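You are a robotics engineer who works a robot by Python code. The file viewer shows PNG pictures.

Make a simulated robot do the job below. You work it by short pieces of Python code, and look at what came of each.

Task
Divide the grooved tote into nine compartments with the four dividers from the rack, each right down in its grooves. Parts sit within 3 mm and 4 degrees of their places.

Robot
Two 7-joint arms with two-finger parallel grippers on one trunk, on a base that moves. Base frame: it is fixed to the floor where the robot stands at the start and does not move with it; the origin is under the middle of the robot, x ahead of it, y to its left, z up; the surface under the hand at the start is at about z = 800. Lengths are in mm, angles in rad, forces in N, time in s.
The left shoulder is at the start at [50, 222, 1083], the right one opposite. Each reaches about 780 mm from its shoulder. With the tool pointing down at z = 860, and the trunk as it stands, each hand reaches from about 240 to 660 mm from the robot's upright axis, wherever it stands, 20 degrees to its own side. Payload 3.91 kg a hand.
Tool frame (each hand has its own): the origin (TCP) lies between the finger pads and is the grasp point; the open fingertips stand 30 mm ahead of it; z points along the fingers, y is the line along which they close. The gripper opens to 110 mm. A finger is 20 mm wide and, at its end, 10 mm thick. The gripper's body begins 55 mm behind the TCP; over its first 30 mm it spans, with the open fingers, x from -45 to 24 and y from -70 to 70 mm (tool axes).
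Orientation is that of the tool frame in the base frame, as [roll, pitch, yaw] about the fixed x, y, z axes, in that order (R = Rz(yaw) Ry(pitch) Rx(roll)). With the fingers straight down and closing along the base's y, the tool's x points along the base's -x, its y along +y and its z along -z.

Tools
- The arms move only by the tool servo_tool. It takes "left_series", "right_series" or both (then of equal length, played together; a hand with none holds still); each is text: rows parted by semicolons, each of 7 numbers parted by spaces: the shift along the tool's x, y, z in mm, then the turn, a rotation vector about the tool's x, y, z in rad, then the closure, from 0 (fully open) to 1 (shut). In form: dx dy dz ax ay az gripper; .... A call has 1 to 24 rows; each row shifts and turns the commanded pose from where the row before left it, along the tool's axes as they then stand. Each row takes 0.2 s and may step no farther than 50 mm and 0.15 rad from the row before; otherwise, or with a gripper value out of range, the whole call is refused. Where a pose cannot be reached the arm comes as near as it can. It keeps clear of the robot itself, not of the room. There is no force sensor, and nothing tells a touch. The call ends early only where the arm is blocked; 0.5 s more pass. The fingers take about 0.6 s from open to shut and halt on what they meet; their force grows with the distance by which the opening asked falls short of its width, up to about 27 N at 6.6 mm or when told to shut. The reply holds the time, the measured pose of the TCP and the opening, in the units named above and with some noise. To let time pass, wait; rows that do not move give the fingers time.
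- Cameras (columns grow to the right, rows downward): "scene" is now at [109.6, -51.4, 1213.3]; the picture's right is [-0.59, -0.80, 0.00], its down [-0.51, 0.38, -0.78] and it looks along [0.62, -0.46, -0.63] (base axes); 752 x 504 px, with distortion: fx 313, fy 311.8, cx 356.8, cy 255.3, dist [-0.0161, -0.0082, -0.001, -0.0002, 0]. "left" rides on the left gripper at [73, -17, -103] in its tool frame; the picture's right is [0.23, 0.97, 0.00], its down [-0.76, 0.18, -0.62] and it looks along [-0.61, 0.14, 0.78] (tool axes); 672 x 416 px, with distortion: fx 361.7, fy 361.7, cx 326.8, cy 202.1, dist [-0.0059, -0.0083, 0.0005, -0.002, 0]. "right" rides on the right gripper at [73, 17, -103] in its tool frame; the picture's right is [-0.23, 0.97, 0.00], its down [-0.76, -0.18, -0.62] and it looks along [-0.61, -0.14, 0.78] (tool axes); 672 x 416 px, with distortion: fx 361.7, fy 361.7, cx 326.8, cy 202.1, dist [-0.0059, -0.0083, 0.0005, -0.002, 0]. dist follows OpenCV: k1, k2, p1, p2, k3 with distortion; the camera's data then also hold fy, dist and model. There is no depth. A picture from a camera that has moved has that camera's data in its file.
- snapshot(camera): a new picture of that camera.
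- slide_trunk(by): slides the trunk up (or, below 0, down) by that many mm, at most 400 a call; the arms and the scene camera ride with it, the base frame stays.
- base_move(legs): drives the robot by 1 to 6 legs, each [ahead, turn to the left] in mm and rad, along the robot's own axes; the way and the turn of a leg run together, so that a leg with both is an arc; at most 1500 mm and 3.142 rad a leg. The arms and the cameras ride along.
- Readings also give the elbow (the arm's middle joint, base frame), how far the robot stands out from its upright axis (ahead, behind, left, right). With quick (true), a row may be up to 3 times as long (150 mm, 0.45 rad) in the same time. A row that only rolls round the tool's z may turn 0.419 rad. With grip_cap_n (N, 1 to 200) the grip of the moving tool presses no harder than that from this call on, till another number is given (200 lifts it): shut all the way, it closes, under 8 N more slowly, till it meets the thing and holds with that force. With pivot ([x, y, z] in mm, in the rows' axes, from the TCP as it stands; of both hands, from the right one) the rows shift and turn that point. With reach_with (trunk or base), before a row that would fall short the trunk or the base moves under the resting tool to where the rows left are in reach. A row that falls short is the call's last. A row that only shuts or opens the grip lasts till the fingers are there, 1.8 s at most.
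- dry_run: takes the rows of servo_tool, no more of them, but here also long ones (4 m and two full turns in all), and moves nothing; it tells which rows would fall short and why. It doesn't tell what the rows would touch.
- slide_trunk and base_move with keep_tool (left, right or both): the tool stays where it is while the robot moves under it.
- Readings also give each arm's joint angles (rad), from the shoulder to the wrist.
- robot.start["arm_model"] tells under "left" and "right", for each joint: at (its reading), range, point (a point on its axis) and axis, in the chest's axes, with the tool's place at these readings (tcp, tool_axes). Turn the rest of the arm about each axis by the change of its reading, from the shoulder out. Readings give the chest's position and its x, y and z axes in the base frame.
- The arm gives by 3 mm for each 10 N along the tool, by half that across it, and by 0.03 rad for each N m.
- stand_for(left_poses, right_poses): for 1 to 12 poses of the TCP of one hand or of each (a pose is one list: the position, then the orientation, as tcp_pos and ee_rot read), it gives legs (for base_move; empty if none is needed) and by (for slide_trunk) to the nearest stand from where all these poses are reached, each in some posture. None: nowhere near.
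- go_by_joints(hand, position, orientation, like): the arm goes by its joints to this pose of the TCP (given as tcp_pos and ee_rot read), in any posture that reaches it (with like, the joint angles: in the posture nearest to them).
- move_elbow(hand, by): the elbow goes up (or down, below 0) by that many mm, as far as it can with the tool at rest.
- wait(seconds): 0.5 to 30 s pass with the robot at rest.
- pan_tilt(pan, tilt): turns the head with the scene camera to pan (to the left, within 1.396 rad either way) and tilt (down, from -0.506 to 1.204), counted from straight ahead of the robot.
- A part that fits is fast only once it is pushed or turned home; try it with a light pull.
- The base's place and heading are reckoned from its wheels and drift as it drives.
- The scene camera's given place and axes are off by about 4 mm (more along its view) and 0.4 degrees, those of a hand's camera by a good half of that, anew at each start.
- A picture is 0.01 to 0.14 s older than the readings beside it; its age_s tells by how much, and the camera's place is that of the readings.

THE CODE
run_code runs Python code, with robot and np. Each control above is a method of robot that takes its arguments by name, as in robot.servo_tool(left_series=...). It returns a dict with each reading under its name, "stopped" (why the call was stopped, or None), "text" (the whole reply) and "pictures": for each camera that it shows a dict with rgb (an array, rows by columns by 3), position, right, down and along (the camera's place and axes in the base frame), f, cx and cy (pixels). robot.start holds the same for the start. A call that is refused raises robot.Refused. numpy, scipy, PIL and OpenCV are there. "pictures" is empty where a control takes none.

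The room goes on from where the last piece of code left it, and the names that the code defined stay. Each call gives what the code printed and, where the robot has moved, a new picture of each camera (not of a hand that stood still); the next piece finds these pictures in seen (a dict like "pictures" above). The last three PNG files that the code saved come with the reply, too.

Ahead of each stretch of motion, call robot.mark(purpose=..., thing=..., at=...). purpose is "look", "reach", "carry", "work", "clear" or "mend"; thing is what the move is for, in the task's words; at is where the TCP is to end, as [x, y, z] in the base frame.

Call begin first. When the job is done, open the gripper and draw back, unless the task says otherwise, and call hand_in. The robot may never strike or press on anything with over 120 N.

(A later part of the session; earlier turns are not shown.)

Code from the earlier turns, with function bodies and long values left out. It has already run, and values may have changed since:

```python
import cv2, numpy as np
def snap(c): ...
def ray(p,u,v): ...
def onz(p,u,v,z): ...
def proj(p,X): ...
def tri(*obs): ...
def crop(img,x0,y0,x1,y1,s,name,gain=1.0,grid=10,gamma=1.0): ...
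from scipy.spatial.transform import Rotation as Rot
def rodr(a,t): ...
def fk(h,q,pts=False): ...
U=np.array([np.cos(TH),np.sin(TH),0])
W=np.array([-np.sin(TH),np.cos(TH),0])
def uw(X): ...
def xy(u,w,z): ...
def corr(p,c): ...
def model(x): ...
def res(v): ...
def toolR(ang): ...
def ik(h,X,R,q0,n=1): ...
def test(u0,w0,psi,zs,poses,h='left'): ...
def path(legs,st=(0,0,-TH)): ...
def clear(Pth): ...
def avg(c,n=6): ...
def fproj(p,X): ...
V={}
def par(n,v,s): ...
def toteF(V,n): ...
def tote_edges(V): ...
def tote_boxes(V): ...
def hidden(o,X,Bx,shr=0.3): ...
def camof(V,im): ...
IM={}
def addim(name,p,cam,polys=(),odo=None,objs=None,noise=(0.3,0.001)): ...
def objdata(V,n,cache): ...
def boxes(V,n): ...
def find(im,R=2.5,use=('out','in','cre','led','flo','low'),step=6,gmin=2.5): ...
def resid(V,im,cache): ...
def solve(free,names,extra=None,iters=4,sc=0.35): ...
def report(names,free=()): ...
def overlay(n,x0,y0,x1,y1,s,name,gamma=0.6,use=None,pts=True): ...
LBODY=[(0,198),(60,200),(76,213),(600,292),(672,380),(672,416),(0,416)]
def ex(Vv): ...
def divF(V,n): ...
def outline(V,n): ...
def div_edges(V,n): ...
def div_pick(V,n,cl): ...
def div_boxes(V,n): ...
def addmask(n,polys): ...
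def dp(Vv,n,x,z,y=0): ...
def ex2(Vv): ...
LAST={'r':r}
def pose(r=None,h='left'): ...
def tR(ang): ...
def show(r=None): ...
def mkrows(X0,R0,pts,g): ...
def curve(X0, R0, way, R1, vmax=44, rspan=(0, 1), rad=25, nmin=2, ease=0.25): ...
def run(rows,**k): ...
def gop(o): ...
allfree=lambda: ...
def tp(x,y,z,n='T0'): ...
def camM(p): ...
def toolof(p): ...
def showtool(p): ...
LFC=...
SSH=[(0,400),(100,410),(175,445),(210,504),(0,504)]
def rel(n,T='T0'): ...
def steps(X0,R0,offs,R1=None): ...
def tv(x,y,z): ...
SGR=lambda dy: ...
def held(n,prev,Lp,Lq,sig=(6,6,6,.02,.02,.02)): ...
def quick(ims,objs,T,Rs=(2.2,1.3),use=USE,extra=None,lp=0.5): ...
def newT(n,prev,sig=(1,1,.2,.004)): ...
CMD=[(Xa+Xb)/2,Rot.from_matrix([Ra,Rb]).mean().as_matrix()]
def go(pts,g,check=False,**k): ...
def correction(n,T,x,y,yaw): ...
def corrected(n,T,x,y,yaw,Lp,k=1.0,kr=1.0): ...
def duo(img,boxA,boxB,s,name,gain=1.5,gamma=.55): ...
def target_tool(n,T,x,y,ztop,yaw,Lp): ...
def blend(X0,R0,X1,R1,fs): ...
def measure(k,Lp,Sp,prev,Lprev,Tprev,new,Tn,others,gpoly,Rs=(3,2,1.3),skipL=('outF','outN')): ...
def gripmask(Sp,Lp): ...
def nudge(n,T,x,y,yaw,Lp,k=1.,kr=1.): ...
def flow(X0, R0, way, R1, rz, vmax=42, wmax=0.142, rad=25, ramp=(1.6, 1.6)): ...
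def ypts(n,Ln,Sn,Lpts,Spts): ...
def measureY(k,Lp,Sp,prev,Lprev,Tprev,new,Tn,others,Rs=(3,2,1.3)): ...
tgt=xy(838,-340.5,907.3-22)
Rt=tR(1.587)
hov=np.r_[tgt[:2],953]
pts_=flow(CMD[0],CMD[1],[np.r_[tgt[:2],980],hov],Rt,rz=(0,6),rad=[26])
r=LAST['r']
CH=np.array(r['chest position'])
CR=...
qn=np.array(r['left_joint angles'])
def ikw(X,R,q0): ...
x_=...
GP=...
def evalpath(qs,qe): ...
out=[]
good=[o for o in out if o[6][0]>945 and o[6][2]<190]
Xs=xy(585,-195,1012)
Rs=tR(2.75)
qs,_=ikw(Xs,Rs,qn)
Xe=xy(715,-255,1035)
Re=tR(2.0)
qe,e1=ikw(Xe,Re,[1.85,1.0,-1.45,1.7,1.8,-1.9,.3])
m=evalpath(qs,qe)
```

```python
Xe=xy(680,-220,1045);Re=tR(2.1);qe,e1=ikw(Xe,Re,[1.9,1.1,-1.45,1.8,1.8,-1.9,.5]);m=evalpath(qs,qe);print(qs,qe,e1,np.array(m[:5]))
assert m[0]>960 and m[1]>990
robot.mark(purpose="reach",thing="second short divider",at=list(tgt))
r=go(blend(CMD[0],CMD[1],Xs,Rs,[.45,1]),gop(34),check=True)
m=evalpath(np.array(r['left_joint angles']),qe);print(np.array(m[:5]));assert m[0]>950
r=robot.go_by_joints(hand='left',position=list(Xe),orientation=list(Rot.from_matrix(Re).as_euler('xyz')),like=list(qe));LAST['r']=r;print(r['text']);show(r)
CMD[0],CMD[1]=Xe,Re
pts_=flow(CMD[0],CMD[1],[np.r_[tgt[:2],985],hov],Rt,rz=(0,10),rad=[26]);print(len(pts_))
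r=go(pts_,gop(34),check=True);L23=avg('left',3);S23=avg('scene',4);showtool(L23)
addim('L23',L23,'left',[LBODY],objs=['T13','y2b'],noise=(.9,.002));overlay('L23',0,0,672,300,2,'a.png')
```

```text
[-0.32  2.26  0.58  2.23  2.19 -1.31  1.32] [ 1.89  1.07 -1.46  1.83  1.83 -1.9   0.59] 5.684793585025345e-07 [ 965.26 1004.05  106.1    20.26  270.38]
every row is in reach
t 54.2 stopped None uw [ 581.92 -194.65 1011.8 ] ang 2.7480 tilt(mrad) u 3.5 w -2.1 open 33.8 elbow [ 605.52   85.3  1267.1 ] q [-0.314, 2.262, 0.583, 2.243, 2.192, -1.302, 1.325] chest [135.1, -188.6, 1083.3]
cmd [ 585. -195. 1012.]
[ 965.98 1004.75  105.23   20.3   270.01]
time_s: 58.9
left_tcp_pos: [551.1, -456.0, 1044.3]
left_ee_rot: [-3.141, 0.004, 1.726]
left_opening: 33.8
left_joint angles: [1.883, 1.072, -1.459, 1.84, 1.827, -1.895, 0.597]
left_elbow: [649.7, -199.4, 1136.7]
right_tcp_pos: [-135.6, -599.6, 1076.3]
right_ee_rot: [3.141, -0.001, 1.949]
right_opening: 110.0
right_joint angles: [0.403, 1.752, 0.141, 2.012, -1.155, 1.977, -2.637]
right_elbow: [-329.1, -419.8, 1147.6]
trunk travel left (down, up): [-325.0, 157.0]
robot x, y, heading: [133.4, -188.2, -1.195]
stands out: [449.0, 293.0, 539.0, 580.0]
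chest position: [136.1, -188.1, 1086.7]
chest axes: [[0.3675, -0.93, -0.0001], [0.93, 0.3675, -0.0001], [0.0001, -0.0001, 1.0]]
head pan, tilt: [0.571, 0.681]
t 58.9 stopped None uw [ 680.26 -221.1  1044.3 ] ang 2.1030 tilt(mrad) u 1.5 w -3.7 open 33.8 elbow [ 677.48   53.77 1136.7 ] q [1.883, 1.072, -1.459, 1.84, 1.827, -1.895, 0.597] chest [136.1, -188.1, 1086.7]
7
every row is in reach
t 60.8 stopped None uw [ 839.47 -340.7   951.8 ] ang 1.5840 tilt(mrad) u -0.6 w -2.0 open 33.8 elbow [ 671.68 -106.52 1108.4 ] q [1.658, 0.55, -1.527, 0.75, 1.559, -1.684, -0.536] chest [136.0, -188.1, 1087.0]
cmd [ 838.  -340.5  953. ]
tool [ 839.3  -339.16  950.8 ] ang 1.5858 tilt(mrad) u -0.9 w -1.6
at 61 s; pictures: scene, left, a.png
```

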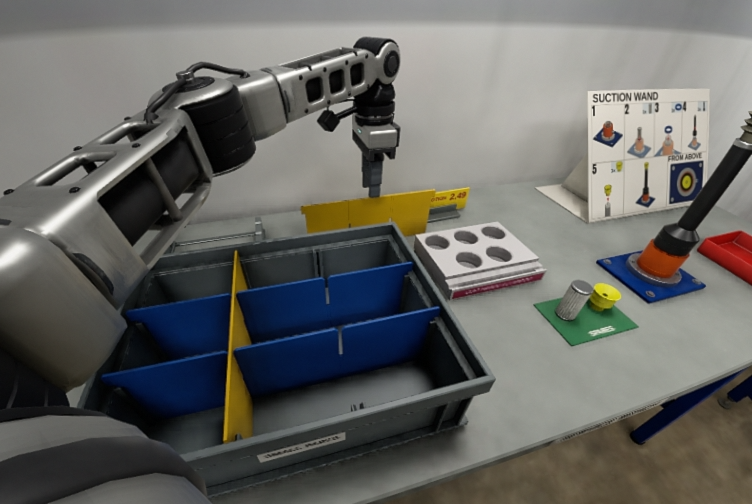

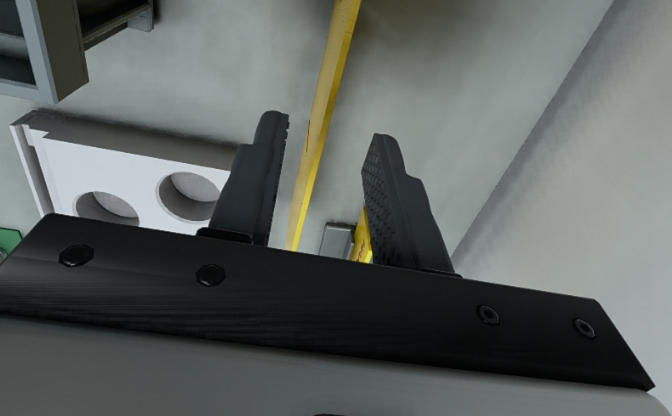

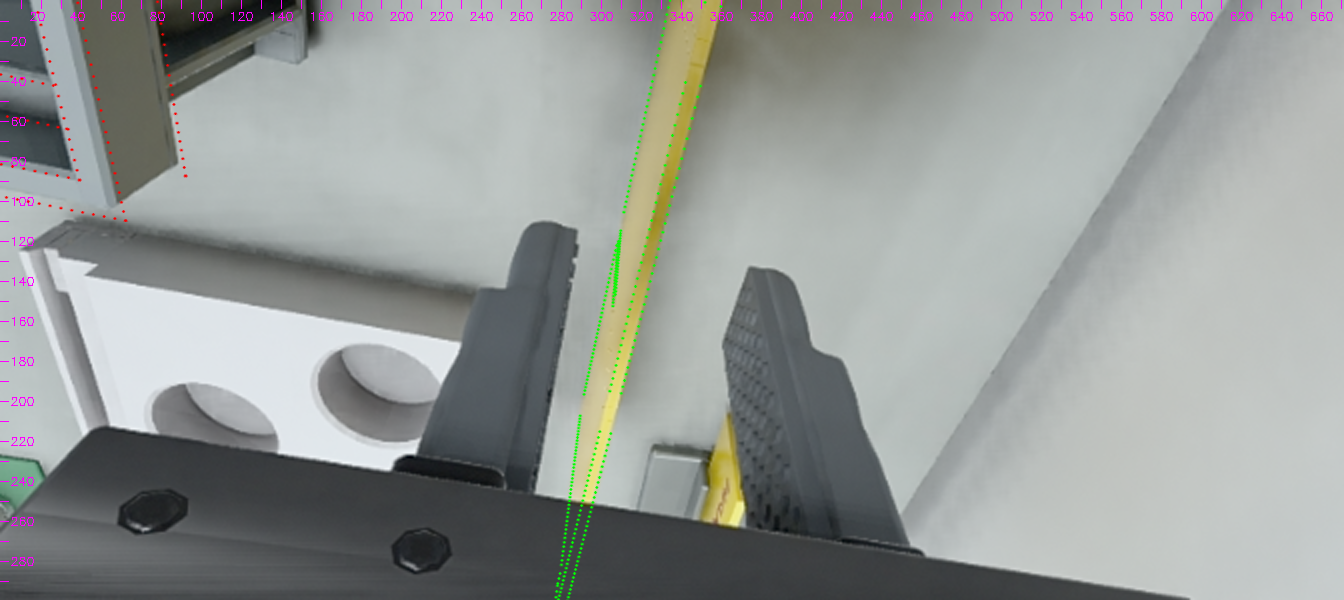

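```python
pts_=curve(CMD[0],CMD[1],[tgt],Rt,vmax=24);n=len(pts_)
r=go(pts_+[pts_[-1]]*2,list(np.linspace(gop(34),gop(22),n))+[gop(22),1],check=True);L24=avg('left',3);S24=avg('scene',2);showtool(L24)
assert 1<r['left_opening']<4.5
g=tp(0,-61.5,0,'T13');Rp=tR(np.pi+V['T13'][3]);X0=CMD[0]
pts_=flow(X0,CMD[1],[np.r_[X0[:2],1040],np.r_[g[:2],1045],np.r_[g[:2],1012]],Rp,rz=(145,26),vmax=38,rad=[22,18],ramp=(2.2,2.2));print(len(pts_),np.array([np.r_[uw(p[0]),np.arctan2(p[1][:,0]@W,p[1][:,0]@U)] for p in pts_]))
robot.mark(purpose="carry",thing="second short divider",at=list(np.r_[g[:2],892]))
r=go(pts_,1,check=True);L25=avg('left',4);S25=avg('scene',4);showtool(L25)
```

```text
every row is in reach
t 62.7 stopped None uw [ 840.12 -340.44  885.6 ] ang 1.5860 tilt(mrad) u 1.6 w -2.0 open 2.8 elbow [ 675.65 -102.15 1082.6 ] q [1.546, 0.565, -1.566, 0.784, 1.564, -1.55, -0.52] chest [135.8, -187.1, 1086.9]
cmd [ 838.  -340.5  885.3]
tool [ 838.8  -340.74  884.97] ang 1.5869 tilt(mrad) u 0.7 w -0.7
18 [[ 838.   -340.5   901.55    1.59]
 [ 838.   -340.5   933.4     1.59]
 [ 838.   -340.5   970.      1.59]
 [ 838.   -340.5  1006.6     1.59]
 [ 830.77 -336.95 1036.64    1.64]
 [ 808.81 -326.17 1040.57    1.77]
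 [ 786.21 -315.08 1041.01    1.91]
 [ 763.61 -303.99 1041.45    2.05]
 [ 741.02 -292.9  1041.88    2.18]
 [ 718.42 -281.81 1042.32    2.32]
 [ 695.83 -270.72 1042.76    2.46]
 [ 673.23 -259.63 1043.2     2.59]
 [ 650.63 -248.54 1043.64    2.73]
 [ 628.04 -237.44 1044.08    2.87]
 [ 605.44 -226.35 1044.52    3.  ]
 [ 584.11 -215.89 1039.64    3.14]
 [ 580.73 -214.22 1021.22   -3.13]
 [ 580.73 -214.22 1012.     -3.13]]
every row is in reach
t 66.7 stopped None uw [ 578.67 -214.43 1011.  ] ang -3.1262 tilt(mrad) u -1.1 w 3.6 open 2.8 elbow [ 674.42   49.55 1141.6 ] q [1.93, 1.054, -1.515, 2.192, 1.937, -1.765, 2.012] chest [135.6, -188.5, 1081.6]
cmd [ 580.73 -214.22 1012.  ]
tool [ 579.56 -213.09 1011.45] ang -3.1265 tilt(mrad) u -2.6 w 1.8
at 67 s; pictures: scene, left
```

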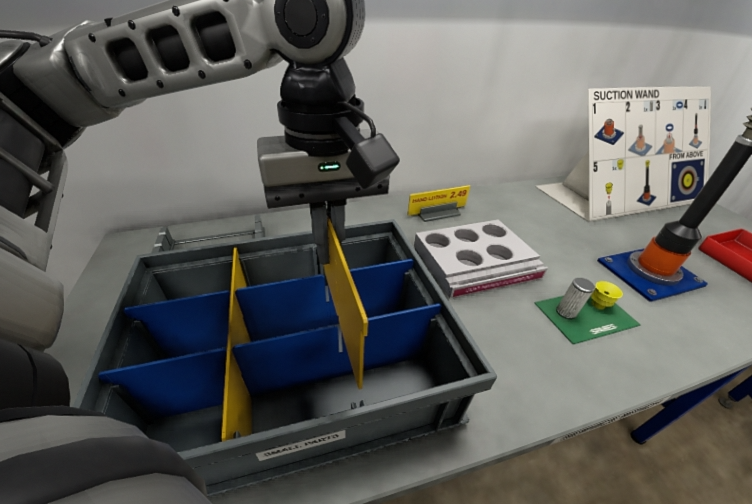

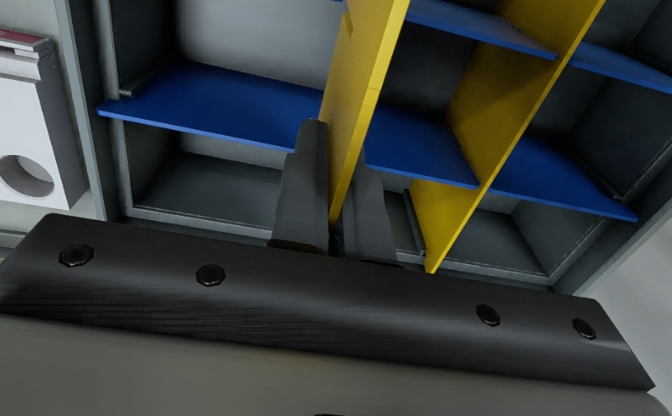

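```python
X_,R_=toolof(L25)
par('yh5',[*(uw(X_)+[0,0,22.3]),0,0,np.arctan2(R_[:,0]@W,R_[:,0]@U)+np.pi],[4,4,2,.01,.003,.01]);newT('T14','T13',(2,2,.2,.008))
oth=['bs1','bs2','ys1']
addim('L25',L25,'left',[LBODY]+LFC,objs=['T14','yh5']+oth,noise=(.9,.002));IM['L25']['skip']={'outL','outR','outF'}
SM=[SSH,[(0,0),(90,90),(65,290),(70,410),(0,410)],[(412,232),(500,218),(550,268),(450,300)]]
addim('S25',S25,'scene',SM+[[(255,120),(402,120),(402,200),(348,205),(345,240),(333,222),(330,265),(318,265),(308,208),(262,210)]],objs=['T14','yh5']+oth,noise=(.5,.0015))
quick(['L25','S25'],['yh5']+oth,'T14',Rs=(3.5,2,1.3));rel('yh5','T14');rel('bs1','T14');rel('bs2','T14')
overlay('L25',320,0,420,100,9,'a.png',pts=True);overlay('S25',315,290,390,420,8,'b.png',pts=False)
```

```text
L25 inL:0.05(19) inR:-0.03(28) creF:0.04(7) creL:-0.05(25) creR:-0.02(27) floF:-0.13(31) floL:-0.15(22) floR:-0.29(2) cor-11:-0.49(8) cor11:0.34(18) yh5topM+:-0.02(2) yh5sloM-:0.29(8) yh5botC-:-0.58(11) bs1topP-:-0.03(13) bs1botP+:0.12(7) bs1sliP+:0.08(9) bs1topC-:0.08(17) bs1botC+:0.12(4) bs2earP+:0.06(2) bs2earbP+:-0.04(2) bs2topP-:-0.11(24) bs2botP+:-0.06(6) bs2sliP+:-0.34(9) bs2earM+:-0.11(2) bs2earbM+:0.05(2) bs2topM-:0.17(23) bs2botM+:-0.00(21) bs2topC-:0.08(13) bs2botC+:0.18(7) ys1earbP-:0.14(2) ys1topP+:-0.06(14) ys1botP-:0.16(2) ys1sliP-:-0.64(9) ys1topM+:-0.03(4) ys1sloM-:0.06(9) ys1topC+:-0.02(15) ys1botC-:0.05(13)
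S25 outN:0.09(50) outF:0.32(65) outL:0.20(41) outR:-0.07(48) inN:-0.05(57) inF:0.08(63) inL:0.09(43) inR:-0.12(57) creF:0.10(64) creL:0.10(26) creR:-0.02(51) lowN:0.22(48) cor-11:-0.02(12) cor11:0.04(13) yh5sideM-:-0.37(16) yh5earM-:-1.10(2) yh5earbM+:0.28(2) yh5topM-:0.53(17) yh5botM+:-0.07(14) yh5sloM+:0.84(3) yh5botC+:0.37(15) bs1earP+:0.27(2) bs1earbP+:-0.62(2) bs1topP-:0.10(24) bs1botP+:-0.08(14) bs1sliP+:-0.06(9) bs1earM+:-0.25(2) bs1earbM+:0.42(2) bs1topM-:-0.12(20) bs1botM+:0.10(14) bs1sliM+:0.02(9) bs1topC-:0.14(21) bs1botC+:-0.44(4) bs2earP+:0.37(2) bs2earbP+:0.27(2) bs2topP-:0.08(24) bs2botP+:-0.30(16) bs2sliP+:0.07(9) bs2earM+:0.00(2) bs2earbM+:0.57(2) bs2topM-:-0.19(20) bs2botM+:0.15(13) bs2sliM+:0.44(9) bs2topC-:0.08(21) bs2botC+:-0.28(21) ys1earP-:-0.11(2) ys1earbP-:0.26(2) ys1topP+:-0.17(17) ys1sliP-:-0.01(9) ys1topM+:-0.02(17) ys1botM-:0.12(8) ys1sloM-:0.20(9) ys1topC+:-0.04(15)
yh5 [ 580.69 -212.43 1031.01  -12.59   -2.06   21.84] +- [0.6  0.56 0.8  1.98 2.86 2.44]
bs1 [ 534.56 -152.72  914.97   -0.63    0.48 1583.78] +- [0.47 0.54 0.35 1.36 2.46 1.64]
bs2 [ 623.91 -152.37  915.34   -2.16   -1.21 1584.57] +- [0.47 0.58 0.28 1.47 1.97 1.62]
ys1 [578.46 -90.74 914.56  -1.1    1.5    8.8 ] +- [0.54 0.56 0.46 1.78 3.11 1.9 ]
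T14 [   579.93   -152.49 917001.54     10.59] +- [  0.46   0.59 183.42   1.31]
n_L25 [-0.69 -0.03 -0.66  0.81 -1.12 -0.35] +- [0.55 0.43 0.34 0.95 1.15 1.07]
n_S25 [-0.23  0.15  0.19 -0.36 -1.    0.57] +- [0.44 0.36 0.37 0.75 1.06 1.07]
topC [  0.13 -59.95 114.01]
botP [134.05 -59.83   4.14]
botM [-133.32  -62.84    3.59]
topC [-45.38   0.25  -2.03]
botP [ -45.75  183.22 -112.28]
botM [ -44.87 -182.82 -112.1 ]
topC [43.98 -0.35 -1.67]
botP [  43.63  182.8  -111.6 ]
botM [  44.79 -183.24 -112.05]
at 67 s; pictures: a.png, b.png
```

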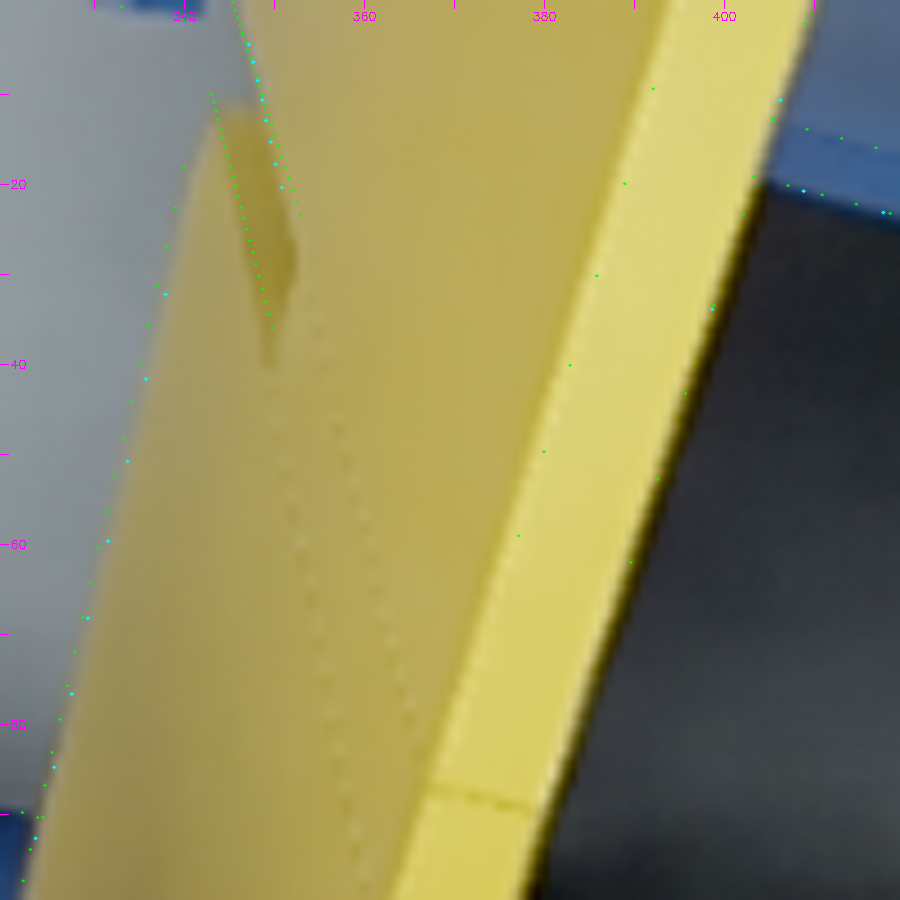

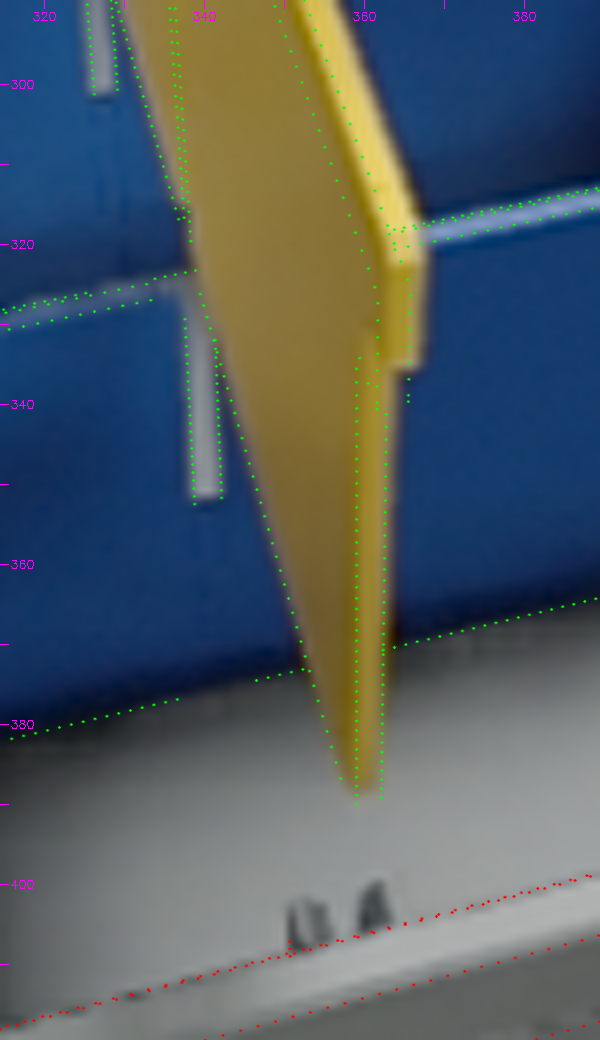

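```python
par('yh5',[*(uw(X_)+[2.5,0,22.3]),0,0,np.arctan2(R_[:,0]@W,R_[:,0]@U)+np.pi],[4,4,2,.006,.003,.006])
e25=ypts('yh5','L25','S25',{'si':(349.6,40.3),'so':(352.6,28)},{'top':(365,322),'ear':(364.7,335.5)})
for n_ in('L25','S25'):IM[n_]['obs']=[o for o in IM[n_]['obs'] if o[0]!='yh5']
solve(['yh5'],['L25','S25'],e25,iters=3);print(e25(V)*.5,V['yh5'])
quick(['L25','S25'],['yh5']+oth,'T14',Rs=(1.5,1.2),extra=e25);print(e25(V)*.5);rel('yh5','T14')
overlay('L25',320,0,420,100,9,'a.png',pts=True);overlay('S25',315,290,390,420,8,'b.png',pts=False)
```

```text
[-0.19  0.43  0.12 -0.35  0.09 -0.45 -0.16  0.68] [ 580.84 -213.91 1035.1     0.      0.      0.02]
L25 inL:0.04(19) inR:-0.08(28) creF:0.02(7) creL:-0.06(25) creR:-0.06(27) floF:-0.11(31) floL:-0.16(22) floR:-0.35(2) cor-11:-0.46(8) cor11:0.33(18) yh5topM+:0.13(2) yh5sloM-:0.10(8) yh5botC-:0.02(10) bs1topP-:-0.04(13) bs1botP+:0.10(7) bs1sliP+:0.08(9) bs1topC-:0.08(17) bs1botC+:0.14(4) bs2earP+:0.07(2) bs2earbP+:-0.03(2) bs2topP-:-0.10(24) bs2botP+:-0.03(6) bs2sliP+:-0.39(9) bs2earM+:-0.09(2) bs2earbM+:0.06(2) bs2topM-:0.17(23) bs2botM+:0.01(21) bs2topC-:0.08(13) bs2botC+:0.17(7) ys1earbP-:0.11(2) ys1topP+:-0.06(14) ys1botP-:0.11(2) ys1sliP-:-0.65(9) ys1topM+:-0.05(4) ys1sloM-:0.07(9) ys1topC+:-0.03(15) ys1botC-:0.07(13)
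S25 outN:0.09(51) outF:0.34(65) outL:0.24(41) outR:-0.05(48) inN:-0.05(57) inF:0.09(63) inL:0.14(42) inR:-0.07(57) creF:0.10(64) creL:0.09(24) creR:0.01(51) lowN:0.21(48) cor-11:-0.09(9) cor11:-0.02(13) yh5sideM-:-0.06(16) yh5earM-:-0.06(2) yh5earbM+:0.09(2) yh5topM-:-0.51(17) yh5botM+:0.25(14) yh5sloM+:0.60(2) yh5botC+:-0.28(15) bs1earP+:0.26(2) bs1earbP+:-0.61(2) bs1topP-:0.09(24) bs1botP+:-0.08(14) bs1sliP+:-0.04(9) bs1earM+:-0.27(2) bs1earbM+:0.45(2) bs1topM-:-0.13(19) bs1botM+:0.11(13) bs1sliM+:0.01(9) bs1topC-:0.14(21) bs1botC+:-0.48(4) bs2earP+:0.35(2) bs2earbP+:0.23(2) bs2topP-:0.04(24) bs2botP+:-0.30(16) bs2sliP+:0.05(9) bs2earM+:-0.02(2) bs2earbM+:0.53(2) bs2topM-:-0.20(20) bs2botM+:0.13(12) bs2sliM+:0.44(9) bs2topC-:0.10(21) bs2botC+:-0.30(21) ys1earP-:-0.10(2) ys1earbP-:0.26(2) ys1topP+:-0.16(17) ys1sliP-:-0.01(9) ys1topM+:0.00(17) ys1botM-:0.13(8) ys1sloM-:0.21(9) ys1topC+:-0.05(15)
yh5 [ 580.75 -214.14 1035.61    1.01   -0.41   16.37] +- [0.53 0.54 0.7  1.56 2.35 2.1 ]
bs1 [ 534.63 -152.77  914.93   -0.73    0.84 1584.01] +- [0.47 0.53 0.35 1.35 2.46 1.63]
bs2 [ 623.96 -152.41  915.32   -2.43   -1.11 1584.71] +- [0.47 0.57 0.28 1.45 1.97 1.62]
ys1 [578.48 -90.74 914.38  -1.8    0.88   8.8 ] +- [0.54 0.56 0.43 1.77 3.04 1.88]
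T14 [   579.98   -152.54 916972.62     10.77] +- [  0.46   0.58 183.37   1.29]
n_L25 [-0.92 -0.08 -0.56  0.58 -0.61 -0.43] +- [0.53 0.42 0.34 0.91 1.11 1.07]
n_S25 [-0.32  0.21  0.21 -0.08 -0.74  0.18] +- [0.43 0.36 0.37 0.74 1.04 1.05]
[ 0.02  0.5   0.36 -0.33  0.3  -0.65  0.    0.5 ]
topC [  0.1  -61.6  118.64]
botP [133.84 -60.74   8.53]
botM [-133.55  -62.24    8.42]
at 67 s; pictures: a.png, b.png
```

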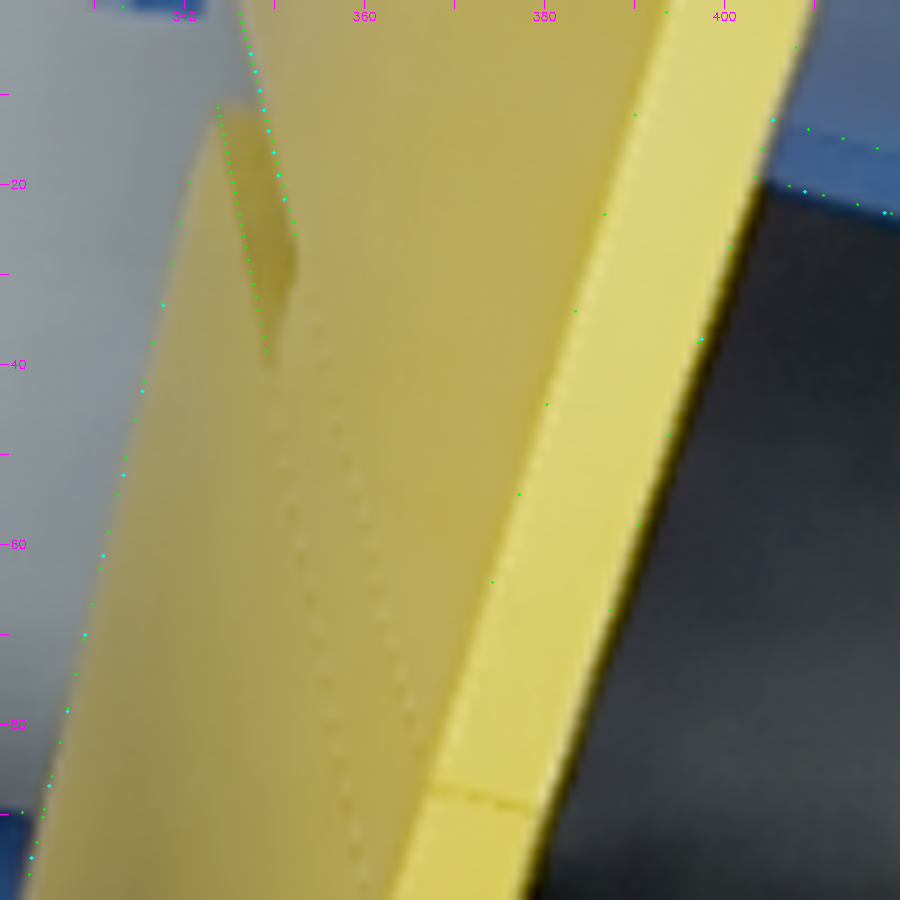

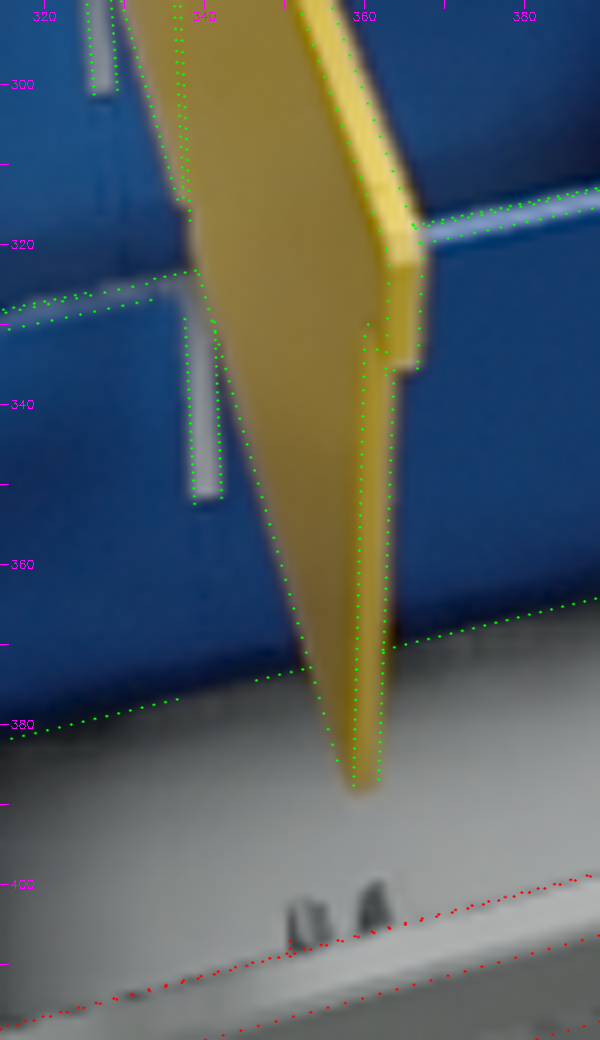

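```python
X1,R1,zt_=nudge('yh5','T14',-0.2,-61.5,0,L25,k=.6,kr=1.0)
r=go([(X1+[0,0,z],R1) for z in(-3,-8,-13,-19,-24)],1);L26=avg('left',3);S26=avg('scene',4);showtool(L26)
def measureZ(k,Lp,Sp,prev,Lprev,Tprev,new,Tn,Rs=(2,1.3)):
    held(new,prev,Lprev,Lp,sig=(4,4,3,.006,.003,.008));newT(Tn,Tprev,(2,2,.2,.008))
    addim('L'+k,Lp,'left',[LBODY]+LFC,objs=[Tn,new]+oth,noise=(.9,.002));IM['L'+k]['skip']={'outN','outL','outR','outF'}
    addim('S'+k,Sp,'scene',SM+gripmask(Sp,Lp),objs=[Tn,new]+oth,noise=(.5,.0015))
    e=ypts(new,'L'+k,'S'+k,{'si':(349.6,40.3),'so':(352.6,28)},{})
    quick(['L'+k,'S'+k],[new]+oth,Tn,Rs=Rs,extra=e);print(e(V)*.5);rel(new,Tn)
measureZ('26',L26,S26,'yh5',L25,'T14','yh6','T15')
overlay('L26',320,0,420,100,9,'a.png',pts=True);overlay('S26',315,290,390,420,8,'b.png',pts=False)
```

```text
shift [-0.18  0.05  0.  ] turn mrad [-1.01  0.4  -5.6 ] top 118.63611500902527
t 68.1 stopped None uw [ 580.86 -215.07  987.8 ] ang -3.1352 tilt(mrad) u -2.0 w 3.6 open 2.8 elbow [ 680.24   51.42 1131.7 ] q [1.874, 1.07, -1.541, 2.222, 1.871, -1.717, 2.0] chest [135.6, -188.4, 1081.6]
cmd [ 580.54 -214.18  988.  ]
tool [ 580.4  -214.52  986.16] ang -3.1340 tilt(mrad) u -2.6 w 3.0
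L26 inL:0.01(11) inR:-0.02(24) creL:0.02(13) creR:-0.22(23) floF:-0.00(29) floL:-0.18(14) cor-11:-0.36(2) cor11:0.30(15) yh6topM+:0.12(2) yh6sloM-:0.18(8) yh6botC-:-0.03(10) bs1topP-:-0.02(7) bs1botP+:0.10(4) bs1sliP+:0.03(9) bs1topC-:0.04(19) bs1botC+:0.15(6) bs2earP+:0.08(2) bs2earbP+:-0.01(2) bs2topP-:-0.09(24) bs2botP+:0.19(3) bs2sliP+:-0.31(9) bs2earM+:-0.06(2) bs2earbM+:0.11(2) bs2topM-:-0.07(22) bs2botM+:-0.04(21) bs2topC-:-0.00(13) bs2botC+:0.04(8) ys1topP+:0.04(9) ys1sliP-:-0.68(9) ys1topM+:-0.03(4) ys1sloM-:0.03(9) ys1topC+:-0.03(15) ys1botC-:0.06(13)
S26 outN:0.06(51) outF:0.26(31) outL:0.26(41) outR:-0.01(34) inN:-0.09(57) inF:0.08(31) inL:0.14(45) inR:-0.07(42) creF:0.09(46) creL:0.12(25) creR:0.04(39) lowN:0.21(52) cor-11:-0.03(3) cor11:-0.00(13) yh6sideM-:-0.02(15) yh6earM-:0.03(2) yh6earbM+:0.17(2) yh6topM-:-0.22(13) yh6botM+:0.32(14) yh6sloM+:0.13(5) yh6botC+:-0.33(14) bs1earP+:0.53(2) bs1earbP+:-0.59(2) bs1topP-:0.06(24) bs1botP+:-0.12(14) bs1sliP+:-0.03(9) bs1earM+:-0.28(2) bs1earbM+:0.51(2) bs1topM-:-0.10(21) bs1botM+:0.18(13) bs1sliM+:-0.01(9) bs1topC-:0.21(21) bs1botC+:-0.02(4) bs2earP+:0.48(2) bs2earbP+:0.43(2) bs2topP-:0.06(24) bs2botP+:-0.31(16) bs2sliP+:0.08(9) bs2earM+:-0.02(2) bs2earbM+:0.47(2) bs2topM-:-0.22(18) bs2botM+:0.09(14) bs2sliM+:0.47(7) bs2topC-:0.08(17) bs2botC+:-0.24(21) ys1earP-:-0.19(2) ys1earbP-:0.22(2) ys1topP+:-0.12(17) ys1sliP-:-0.01(9) ys1topM+:0.04(17) ys1botM-:0.13(8) ys1sloM-:0.24(9) ys1topC+:-0.05(15)
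yh6 [ 582.   -215.01 1011.26    1.58   -0.39    7.59] +- [0.54 0.55 0.82 1.65 2.68 2.23]
bs1 [ 534.61 -152.99  914.86   -1.06    1.13 1584.43] +- [0.47 0.54 0.35 1.33 2.48 1.65]
bs2 [ 623.99 -152.69  915.2    -1.37   -1.41 1585.36] +- [0.47 0.58 0.27 1.42 1.84 1.64]
ys1 [578.29 -91.01 914.53  -1.43   0.08   9.  ] +- [0.53 0.57 0.42 1.9  2.88 1.91]
T15 [   579.89   -152.76 916952.72     11.12] +- [  0.46   0.6  183.47   1.31]
n_L26 [-0.17  0.83 -0.61  1.27 -2.35 -0.18] +- [0.55 0.43 0.34 0.92 1.18 1.12]
n_S26 [-0.03  0.27  0.13  0.08 -0.74 -0.21] +- [0.44 0.36 0.37 0.79 1.07 1.08]
[-0.07  0.61  0.29 -0.25]
topC [  1.42 -62.28  94.3 ]
botP [135.16 -62.57 -15.8 ]
botM [-132.23  -61.63  -15.91]
at 68 s; pictures: scene, left, a.png, b.png
```

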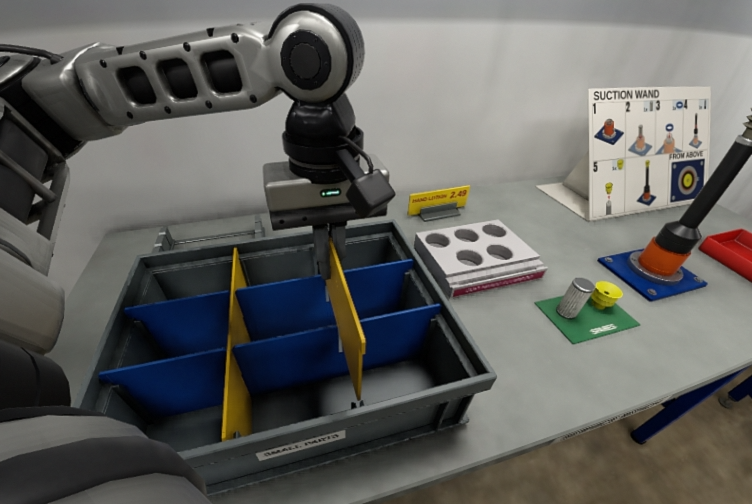

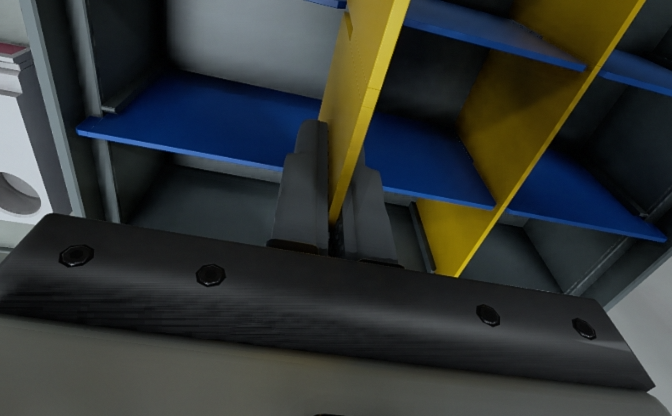

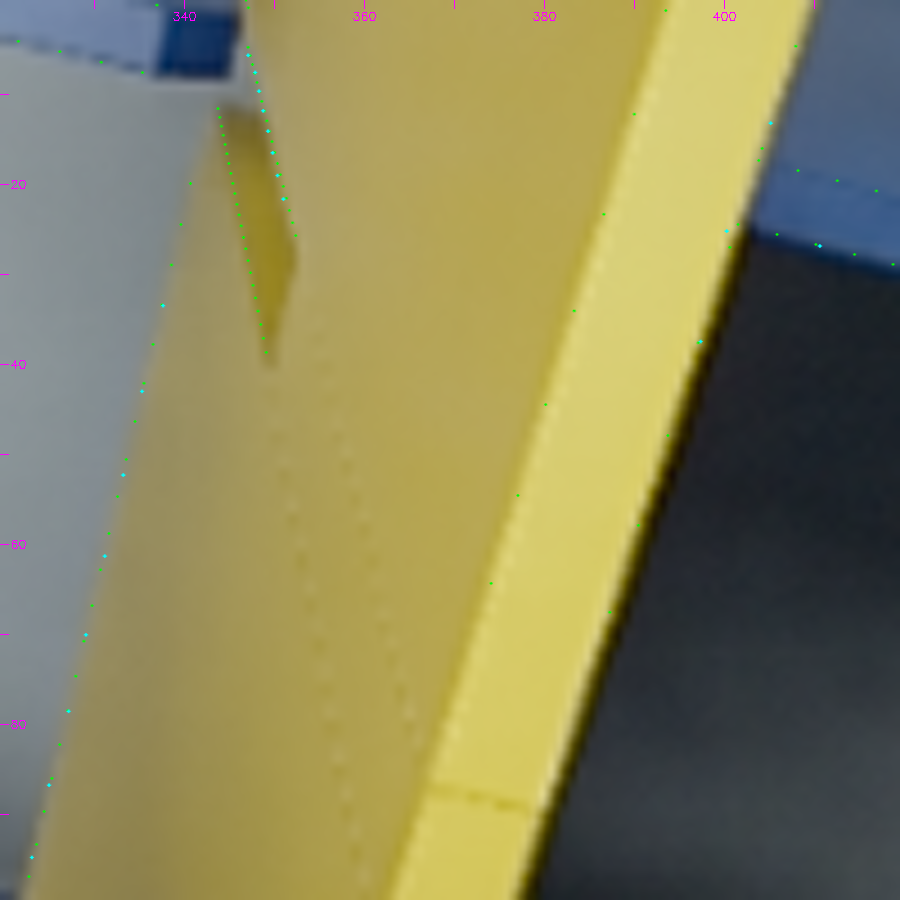

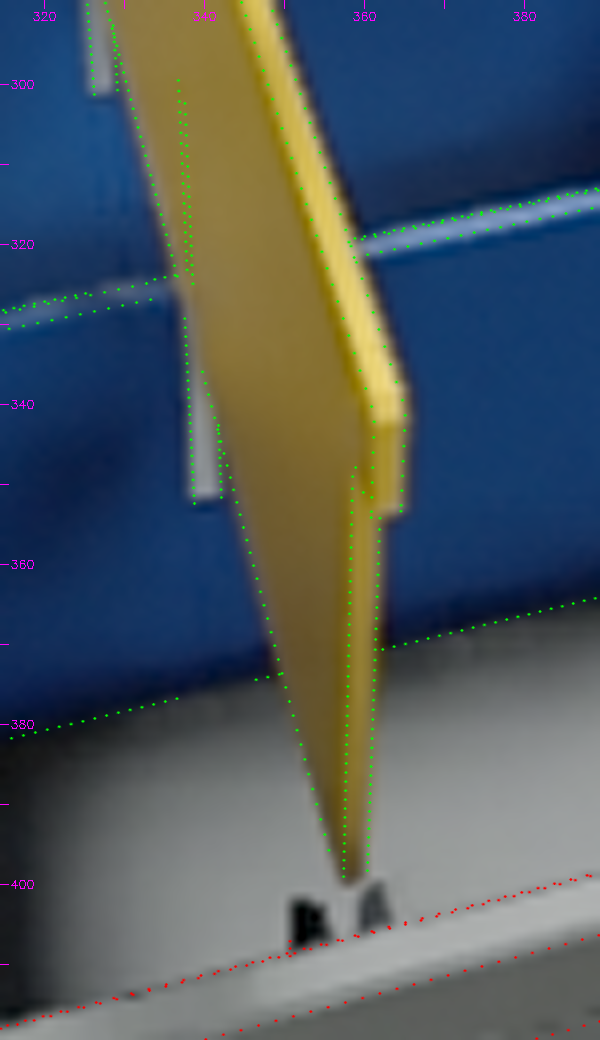

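```python
X1,R1,zt_=nudge('yh6','T15',-0.1,-61.55,0,L26,k=1.0,kr=.6)
r=go([(X1+[0,0,z],R1) for z in(-1,-3,-6,-9,-12,-16,-20)],1);L27=avg('left',3);S27=avg('scene',4);showtool(L27)
measureZ('27',L27,S27,'yh6',L26,'T15','yh7','T16')
overlay('L27',320,0,420,100,9,'a.png',pts=True);overlay('S27',315,290,390,420,8,'b.png',pts=False)
```

```text
shift [-1.54  0.66  0.  ] turn mrad [-0.95  0.22  2.12] top 94.30325499433184
t 70.0 stopped None uw [ 579.03 -215.05  966.7 ] ang -3.1352 tilt(mrad) u -2.0 w 2.6 open 2.8 elbow [ 679.9    55.81 1127.2 ] q [1.862, 1.084, -1.597, 2.251, 1.826, -1.665, 2.002] chest [135.6, -188.5, 1081.2]
cmd [ 579.   -213.51  968.  ]
tool [ 580.   -213.91  966.64] ang -3.1346 tilt(mrad) u -2.6 w 1.6
L27 inL:-0.04(8) inR:-0.02(17) creL:0.06(8) creR:-0.34(19) floF:0.02(27) floL:-0.19(9) cor-11:-0.53(3) cor11:0.29(11) yh7topM+:0.07(2) yh7sloM-:0.18(8) yh7botC-:0.08(10) bs1topP-:0.10(4) bs1botP+:0.19(2) bs1sliP+:0.19(9) bs1topM-:-0.14(4) bs1sloM+:-0.10(3) bs1topC-:-0.07(19) bs1botC+:0.11(10) bs2earbP+:-0.58(2) bs2topP-:-0.07(22) bs2botP+:0.15(2) bs2sliP+:-0.15(9) bs2earM+:-0.04(2) bs2earbM+:0.18(2) bs2topM-:-0.13(22) bs2botM+:-0.01(21) bs2topC-:0.02(13) bs2botC+:0.02(9) ys1topP+:0.01(5) ys1sliP-:-0.69(9) ys1topM+:-0.02(4) ys1sloM-:0.08(9) ys1topC+:-0.02(15) ys1botC-:0.07(12)
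S27 outN:0.07(54) outF:0.30(31) outL:0.26(40) outR:0.02(35) inN:-0.10(57) inF:0.02(30) inL:0.12(45) inR:-0.08(42) creF:0.10(29) creL:0.34(25) creR:0.06(35) lowN:0.25(51) cor11:0.01(13) yh7sideM-:0.07(14) yh7earM-:-0.02(2) yh7earbM+:-0.02(2) yh7topM-:-0.12(14) yh7botM+:0.12(14) yh7sloM+:0.05(8) yh7botC+:-0.32(12) bs1earP+:0.49(2) bs1earbP+:-0.46(2) bs1topP-:0.04(24) bs1botP+:-0.07(14) bs1sliP+:0.06(9) bs1earM+:-0.30(2) bs1earbM+:0.25(2) bs1topM-:-0.16(23) bs1botM+:0.20(15) bs1sliM+:0.01(9) bs1topC-:0.11(21) bs1botC+:-0.22(4) bs2earP+:0.35(2) bs2earbP+:0.16(2) bs2topP-:0.17(24) bs2botP+:-0.20(16) bs2sliP+:0.09(9) bs2earM+:0.06(2) bs2earbM+:0.44(2) bs2botM+:-0.02(16) bs2topC-:0.12(18) bs2botC+:-0.19(21) ys1earP-:-0.06(2) ys1earbP-:0.33(2) ys1topP+:-0.10(17) ys1sliP-:0.00(9) ys1topM+:-0.02(17) ys1botM-:0.24(8) ys1sloM-:0.29(9) ys1topC+:-0.01(15)
yh7 [ 581.11 -214.09  992.13    0.68   -0.11    9.21] +- [0.53 0.55 0.75 1.61 2.69 2.18]
bs1 [ 534.87 -153.5   914.79   -0.65   -0.37 1585.28] +- [0.47 0.53 0.35 1.32 2.32 1.52]
bs2 [ 624.26 -152.99  915.05   -1.26   -0.4  1584.3 ] +- [0.48 0.6  0.27 1.44 2.39 2.09]
ys1 [578.62 -91.37 914.67  -1.02   1.33   9.25] +- [0.52 0.56 0.35 1.8  2.63 1.87]
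T16 [   580.12   -153.14 916933.53     10.83] +- [  0.46   0.6  183.43   1.33]
n_L27 [ 0.22  0.45 -0.78  0.45 -2.07 -0.53] +- [0.52 0.42 0.34 0.92 1.1  1.1 ]
n_S27 [-0.01  0.14  0.21  0.29 -0.17 -0.37] +- [0.44 0.36 0.37 0.79 1.07 1.08]
[-0.2   0.59  0.14 -0.32]
topC [  0.33 -60.96  75.19]
botP [134.04 -61.1  -34.95]
botM [-133.35  -60.67  -34.98]
at 70 s; pictures: scene, left, a.png, b.png
```

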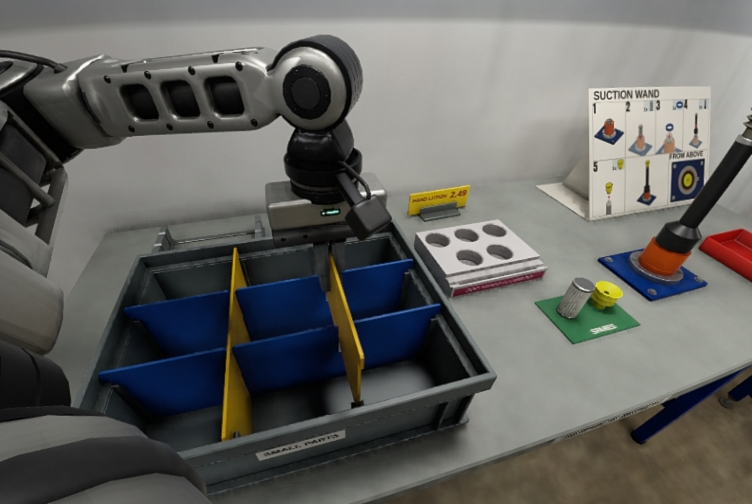

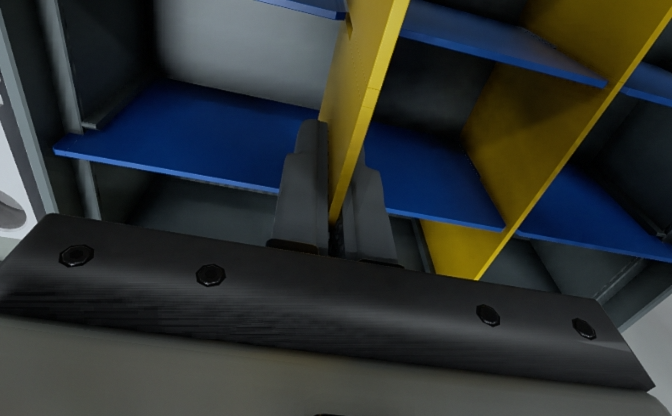

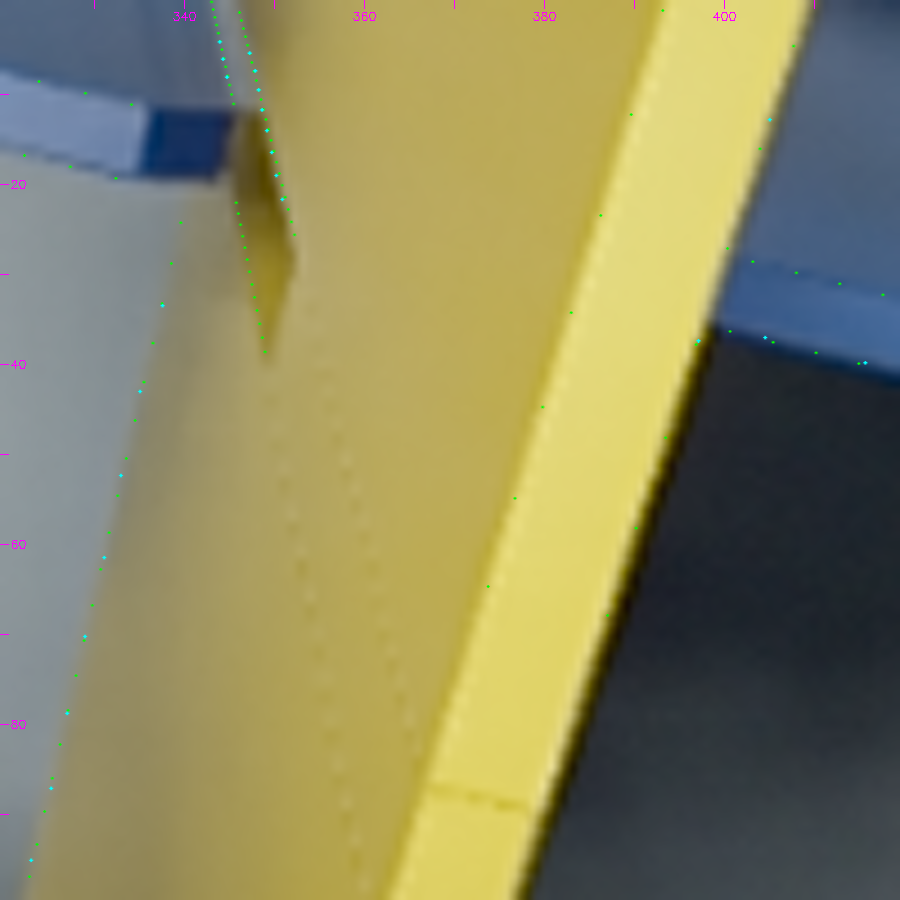

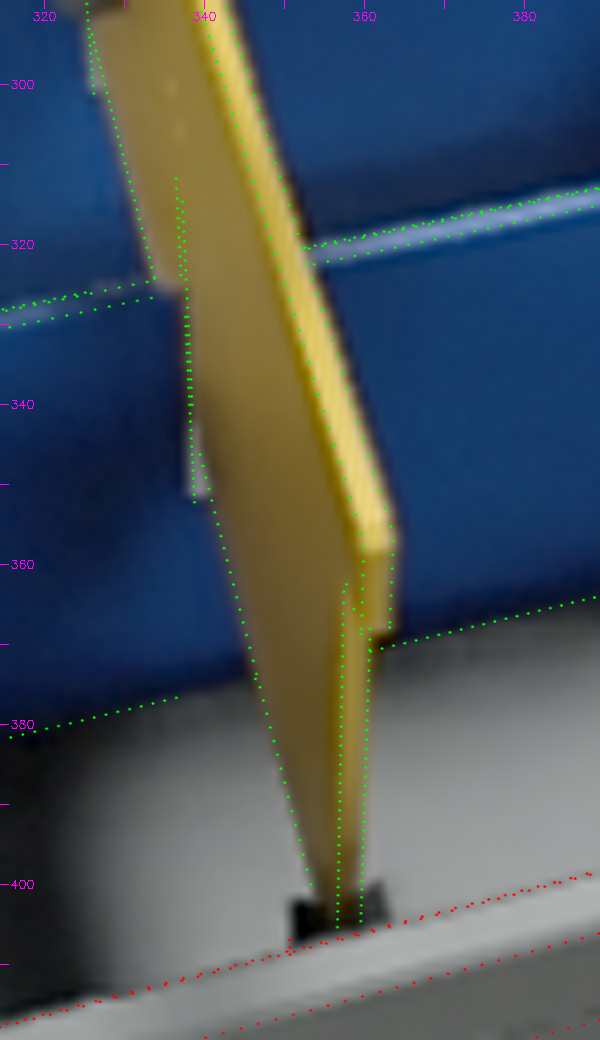

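```python
X1,R1,zt_=nudge('yh7','T16',-0.1,-61.55,0,L27,k=.7,kr=.3)
r=go([(X1+[0,0,z],R1) for z in(-7,-15,-21,-27,-36,-50,-64,-74,-80.5)],1);L28=avg('left',3);S28=avg('scene',4);showtool(L28)
measureZ('28',L28,S28,'yh7',L27,'T16','yh8','T17')
overlay('L28',200,0,672,280,3,'a.png',pts=False)
```

```text
shift [-0.3  -0.43  0.  ] turn mrad [-0.2   0.03  0.49] top 75.19408958938152
t 72.0 stopped None uw [ 578.88 -214.14  891.4 ] ang -3.1342 tilt(mrad) u 0.0 w -1.6 open 2.8 elbow [ 683.95   56.44 1093.1 ] q [1.681, 1.101, -1.696, 2.293, 1.588, -1.517, 2.014] chest [134.9, -187.1, 1080.9]
cmd [ 578.7  -213.94  887.5 ]
tool [ 579.9  -213.31  890.21] ang -3.1349 tilt(mrad) u 1.5 w 0.2
L28 yh8topM+:-0.02(2) yh8sloM-:-0.04(8) yh8botC-:-0.05(3) bs1topM-:-0.17(14) bs1sloM+:0.00(9) bs1topC-:-0.07(15) bs1botC+:0.06(18) bs2sliP+:-0.03(2) bs2botM+:0.07(20) bs2botC+:0.19(7) ys1sliP-:0.62(9) ys1botM-:-0.10(4) ys1sloM-:-0.09(9) ys1topC+:0.01(4) ys1botC-:-0.54(8)
S28 outN:-0.03(53) outF:0.30(29) outL:0.17(44) outR:-0.02(40) inN:-0.21(57) inF:0.00(31) inL:0.05(45) inR:-0.09(47) creF:0.05(30) creL:0.01(31) creR:0.00(41) lowN:0.16(55) cor11:0.12(13) yh8topM-:0.06(14) yh8botM+:-0.03(8) yh8sloM+:0.17(9) bs1earP+:-0.01(2) bs1earbP+:-0.48(2) bs1topP-:0.13(24) bs1botP+:0.00(14) bs1sliP+:0.03(9) bs1earM+:-0.10(2) bs1earbM+:0.13(2) bs1topM-:-0.04(10) bs1botM+:0.05(19) bs1sliM+:-0.02(3) bs1topC-:0.23(17) bs1botC+:-0.08(8) bs2earP+:0.17(2) bs2earbP+:-0.24(2) bs2topP-:0.22(23) bs2botP+:-0.01(16) bs2sliP+:-0.06(9) bs2earM+:0.01(2) bs2earbM+:0.05(2) bs2topM-:-0.08(3) bs2topC-:0.00(5) bs2botC+:0.03(18) ys1earP-:-0.04(2) ys1earbP-:0.19(2) ys1topP+:-0.11(17) ys1sliP-:-0.06(9) ys1topM+:0.00(17) ys1botM-:0.14(8) ys1sloM-:0.17(9) ys1topC+:-0.06(15)
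yh8 [ 580.44 -213.76  915.     -1.35   -3.68    9.  ] +- [0.56 0.6  0.9  2.36 2.87 3.42]
bs1 [ 534.3  -153.25  915.36   -1.33    0.33 1584.14] +- [0.5  0.54 0.41 1.72 2.6  1.79]
bs2 [ 623.81 -152.57  915.47    0.33    0.53 1583.76] +- [0.56 0.64 0.42 2.77 3.24 2.87]
ys1 [577.8  -91.31 915.38  -1.3   -2.11   7.29] +- [0.56 0.55 0.54 2.   3.47 1.86]
T17 [   580.15   -152.85 916904.17     10.02] +- [  0.46   0.6  185.75   1.45]
n_L28 [-0.26  0.01 -1.01  1.37  0.12 -1.01] +- [0.54 0.44 0.54 1.31 1.53 1.26]
n_S28 [-0.18  0.06  0.29 -0.54 -0.12  0.5 ] +- [0.44 0.37 0.37 0.87 1.09 1.09]
[-0.26  0.36  0.09 -0.5 ]
topC [ -0.31 -60.91  -1.91]
botP [ 133.79  -61.19 -111.58]
botM [-133.6   -60.92 -112.56]
at 72 s; pictures: scene, left, a.png
```

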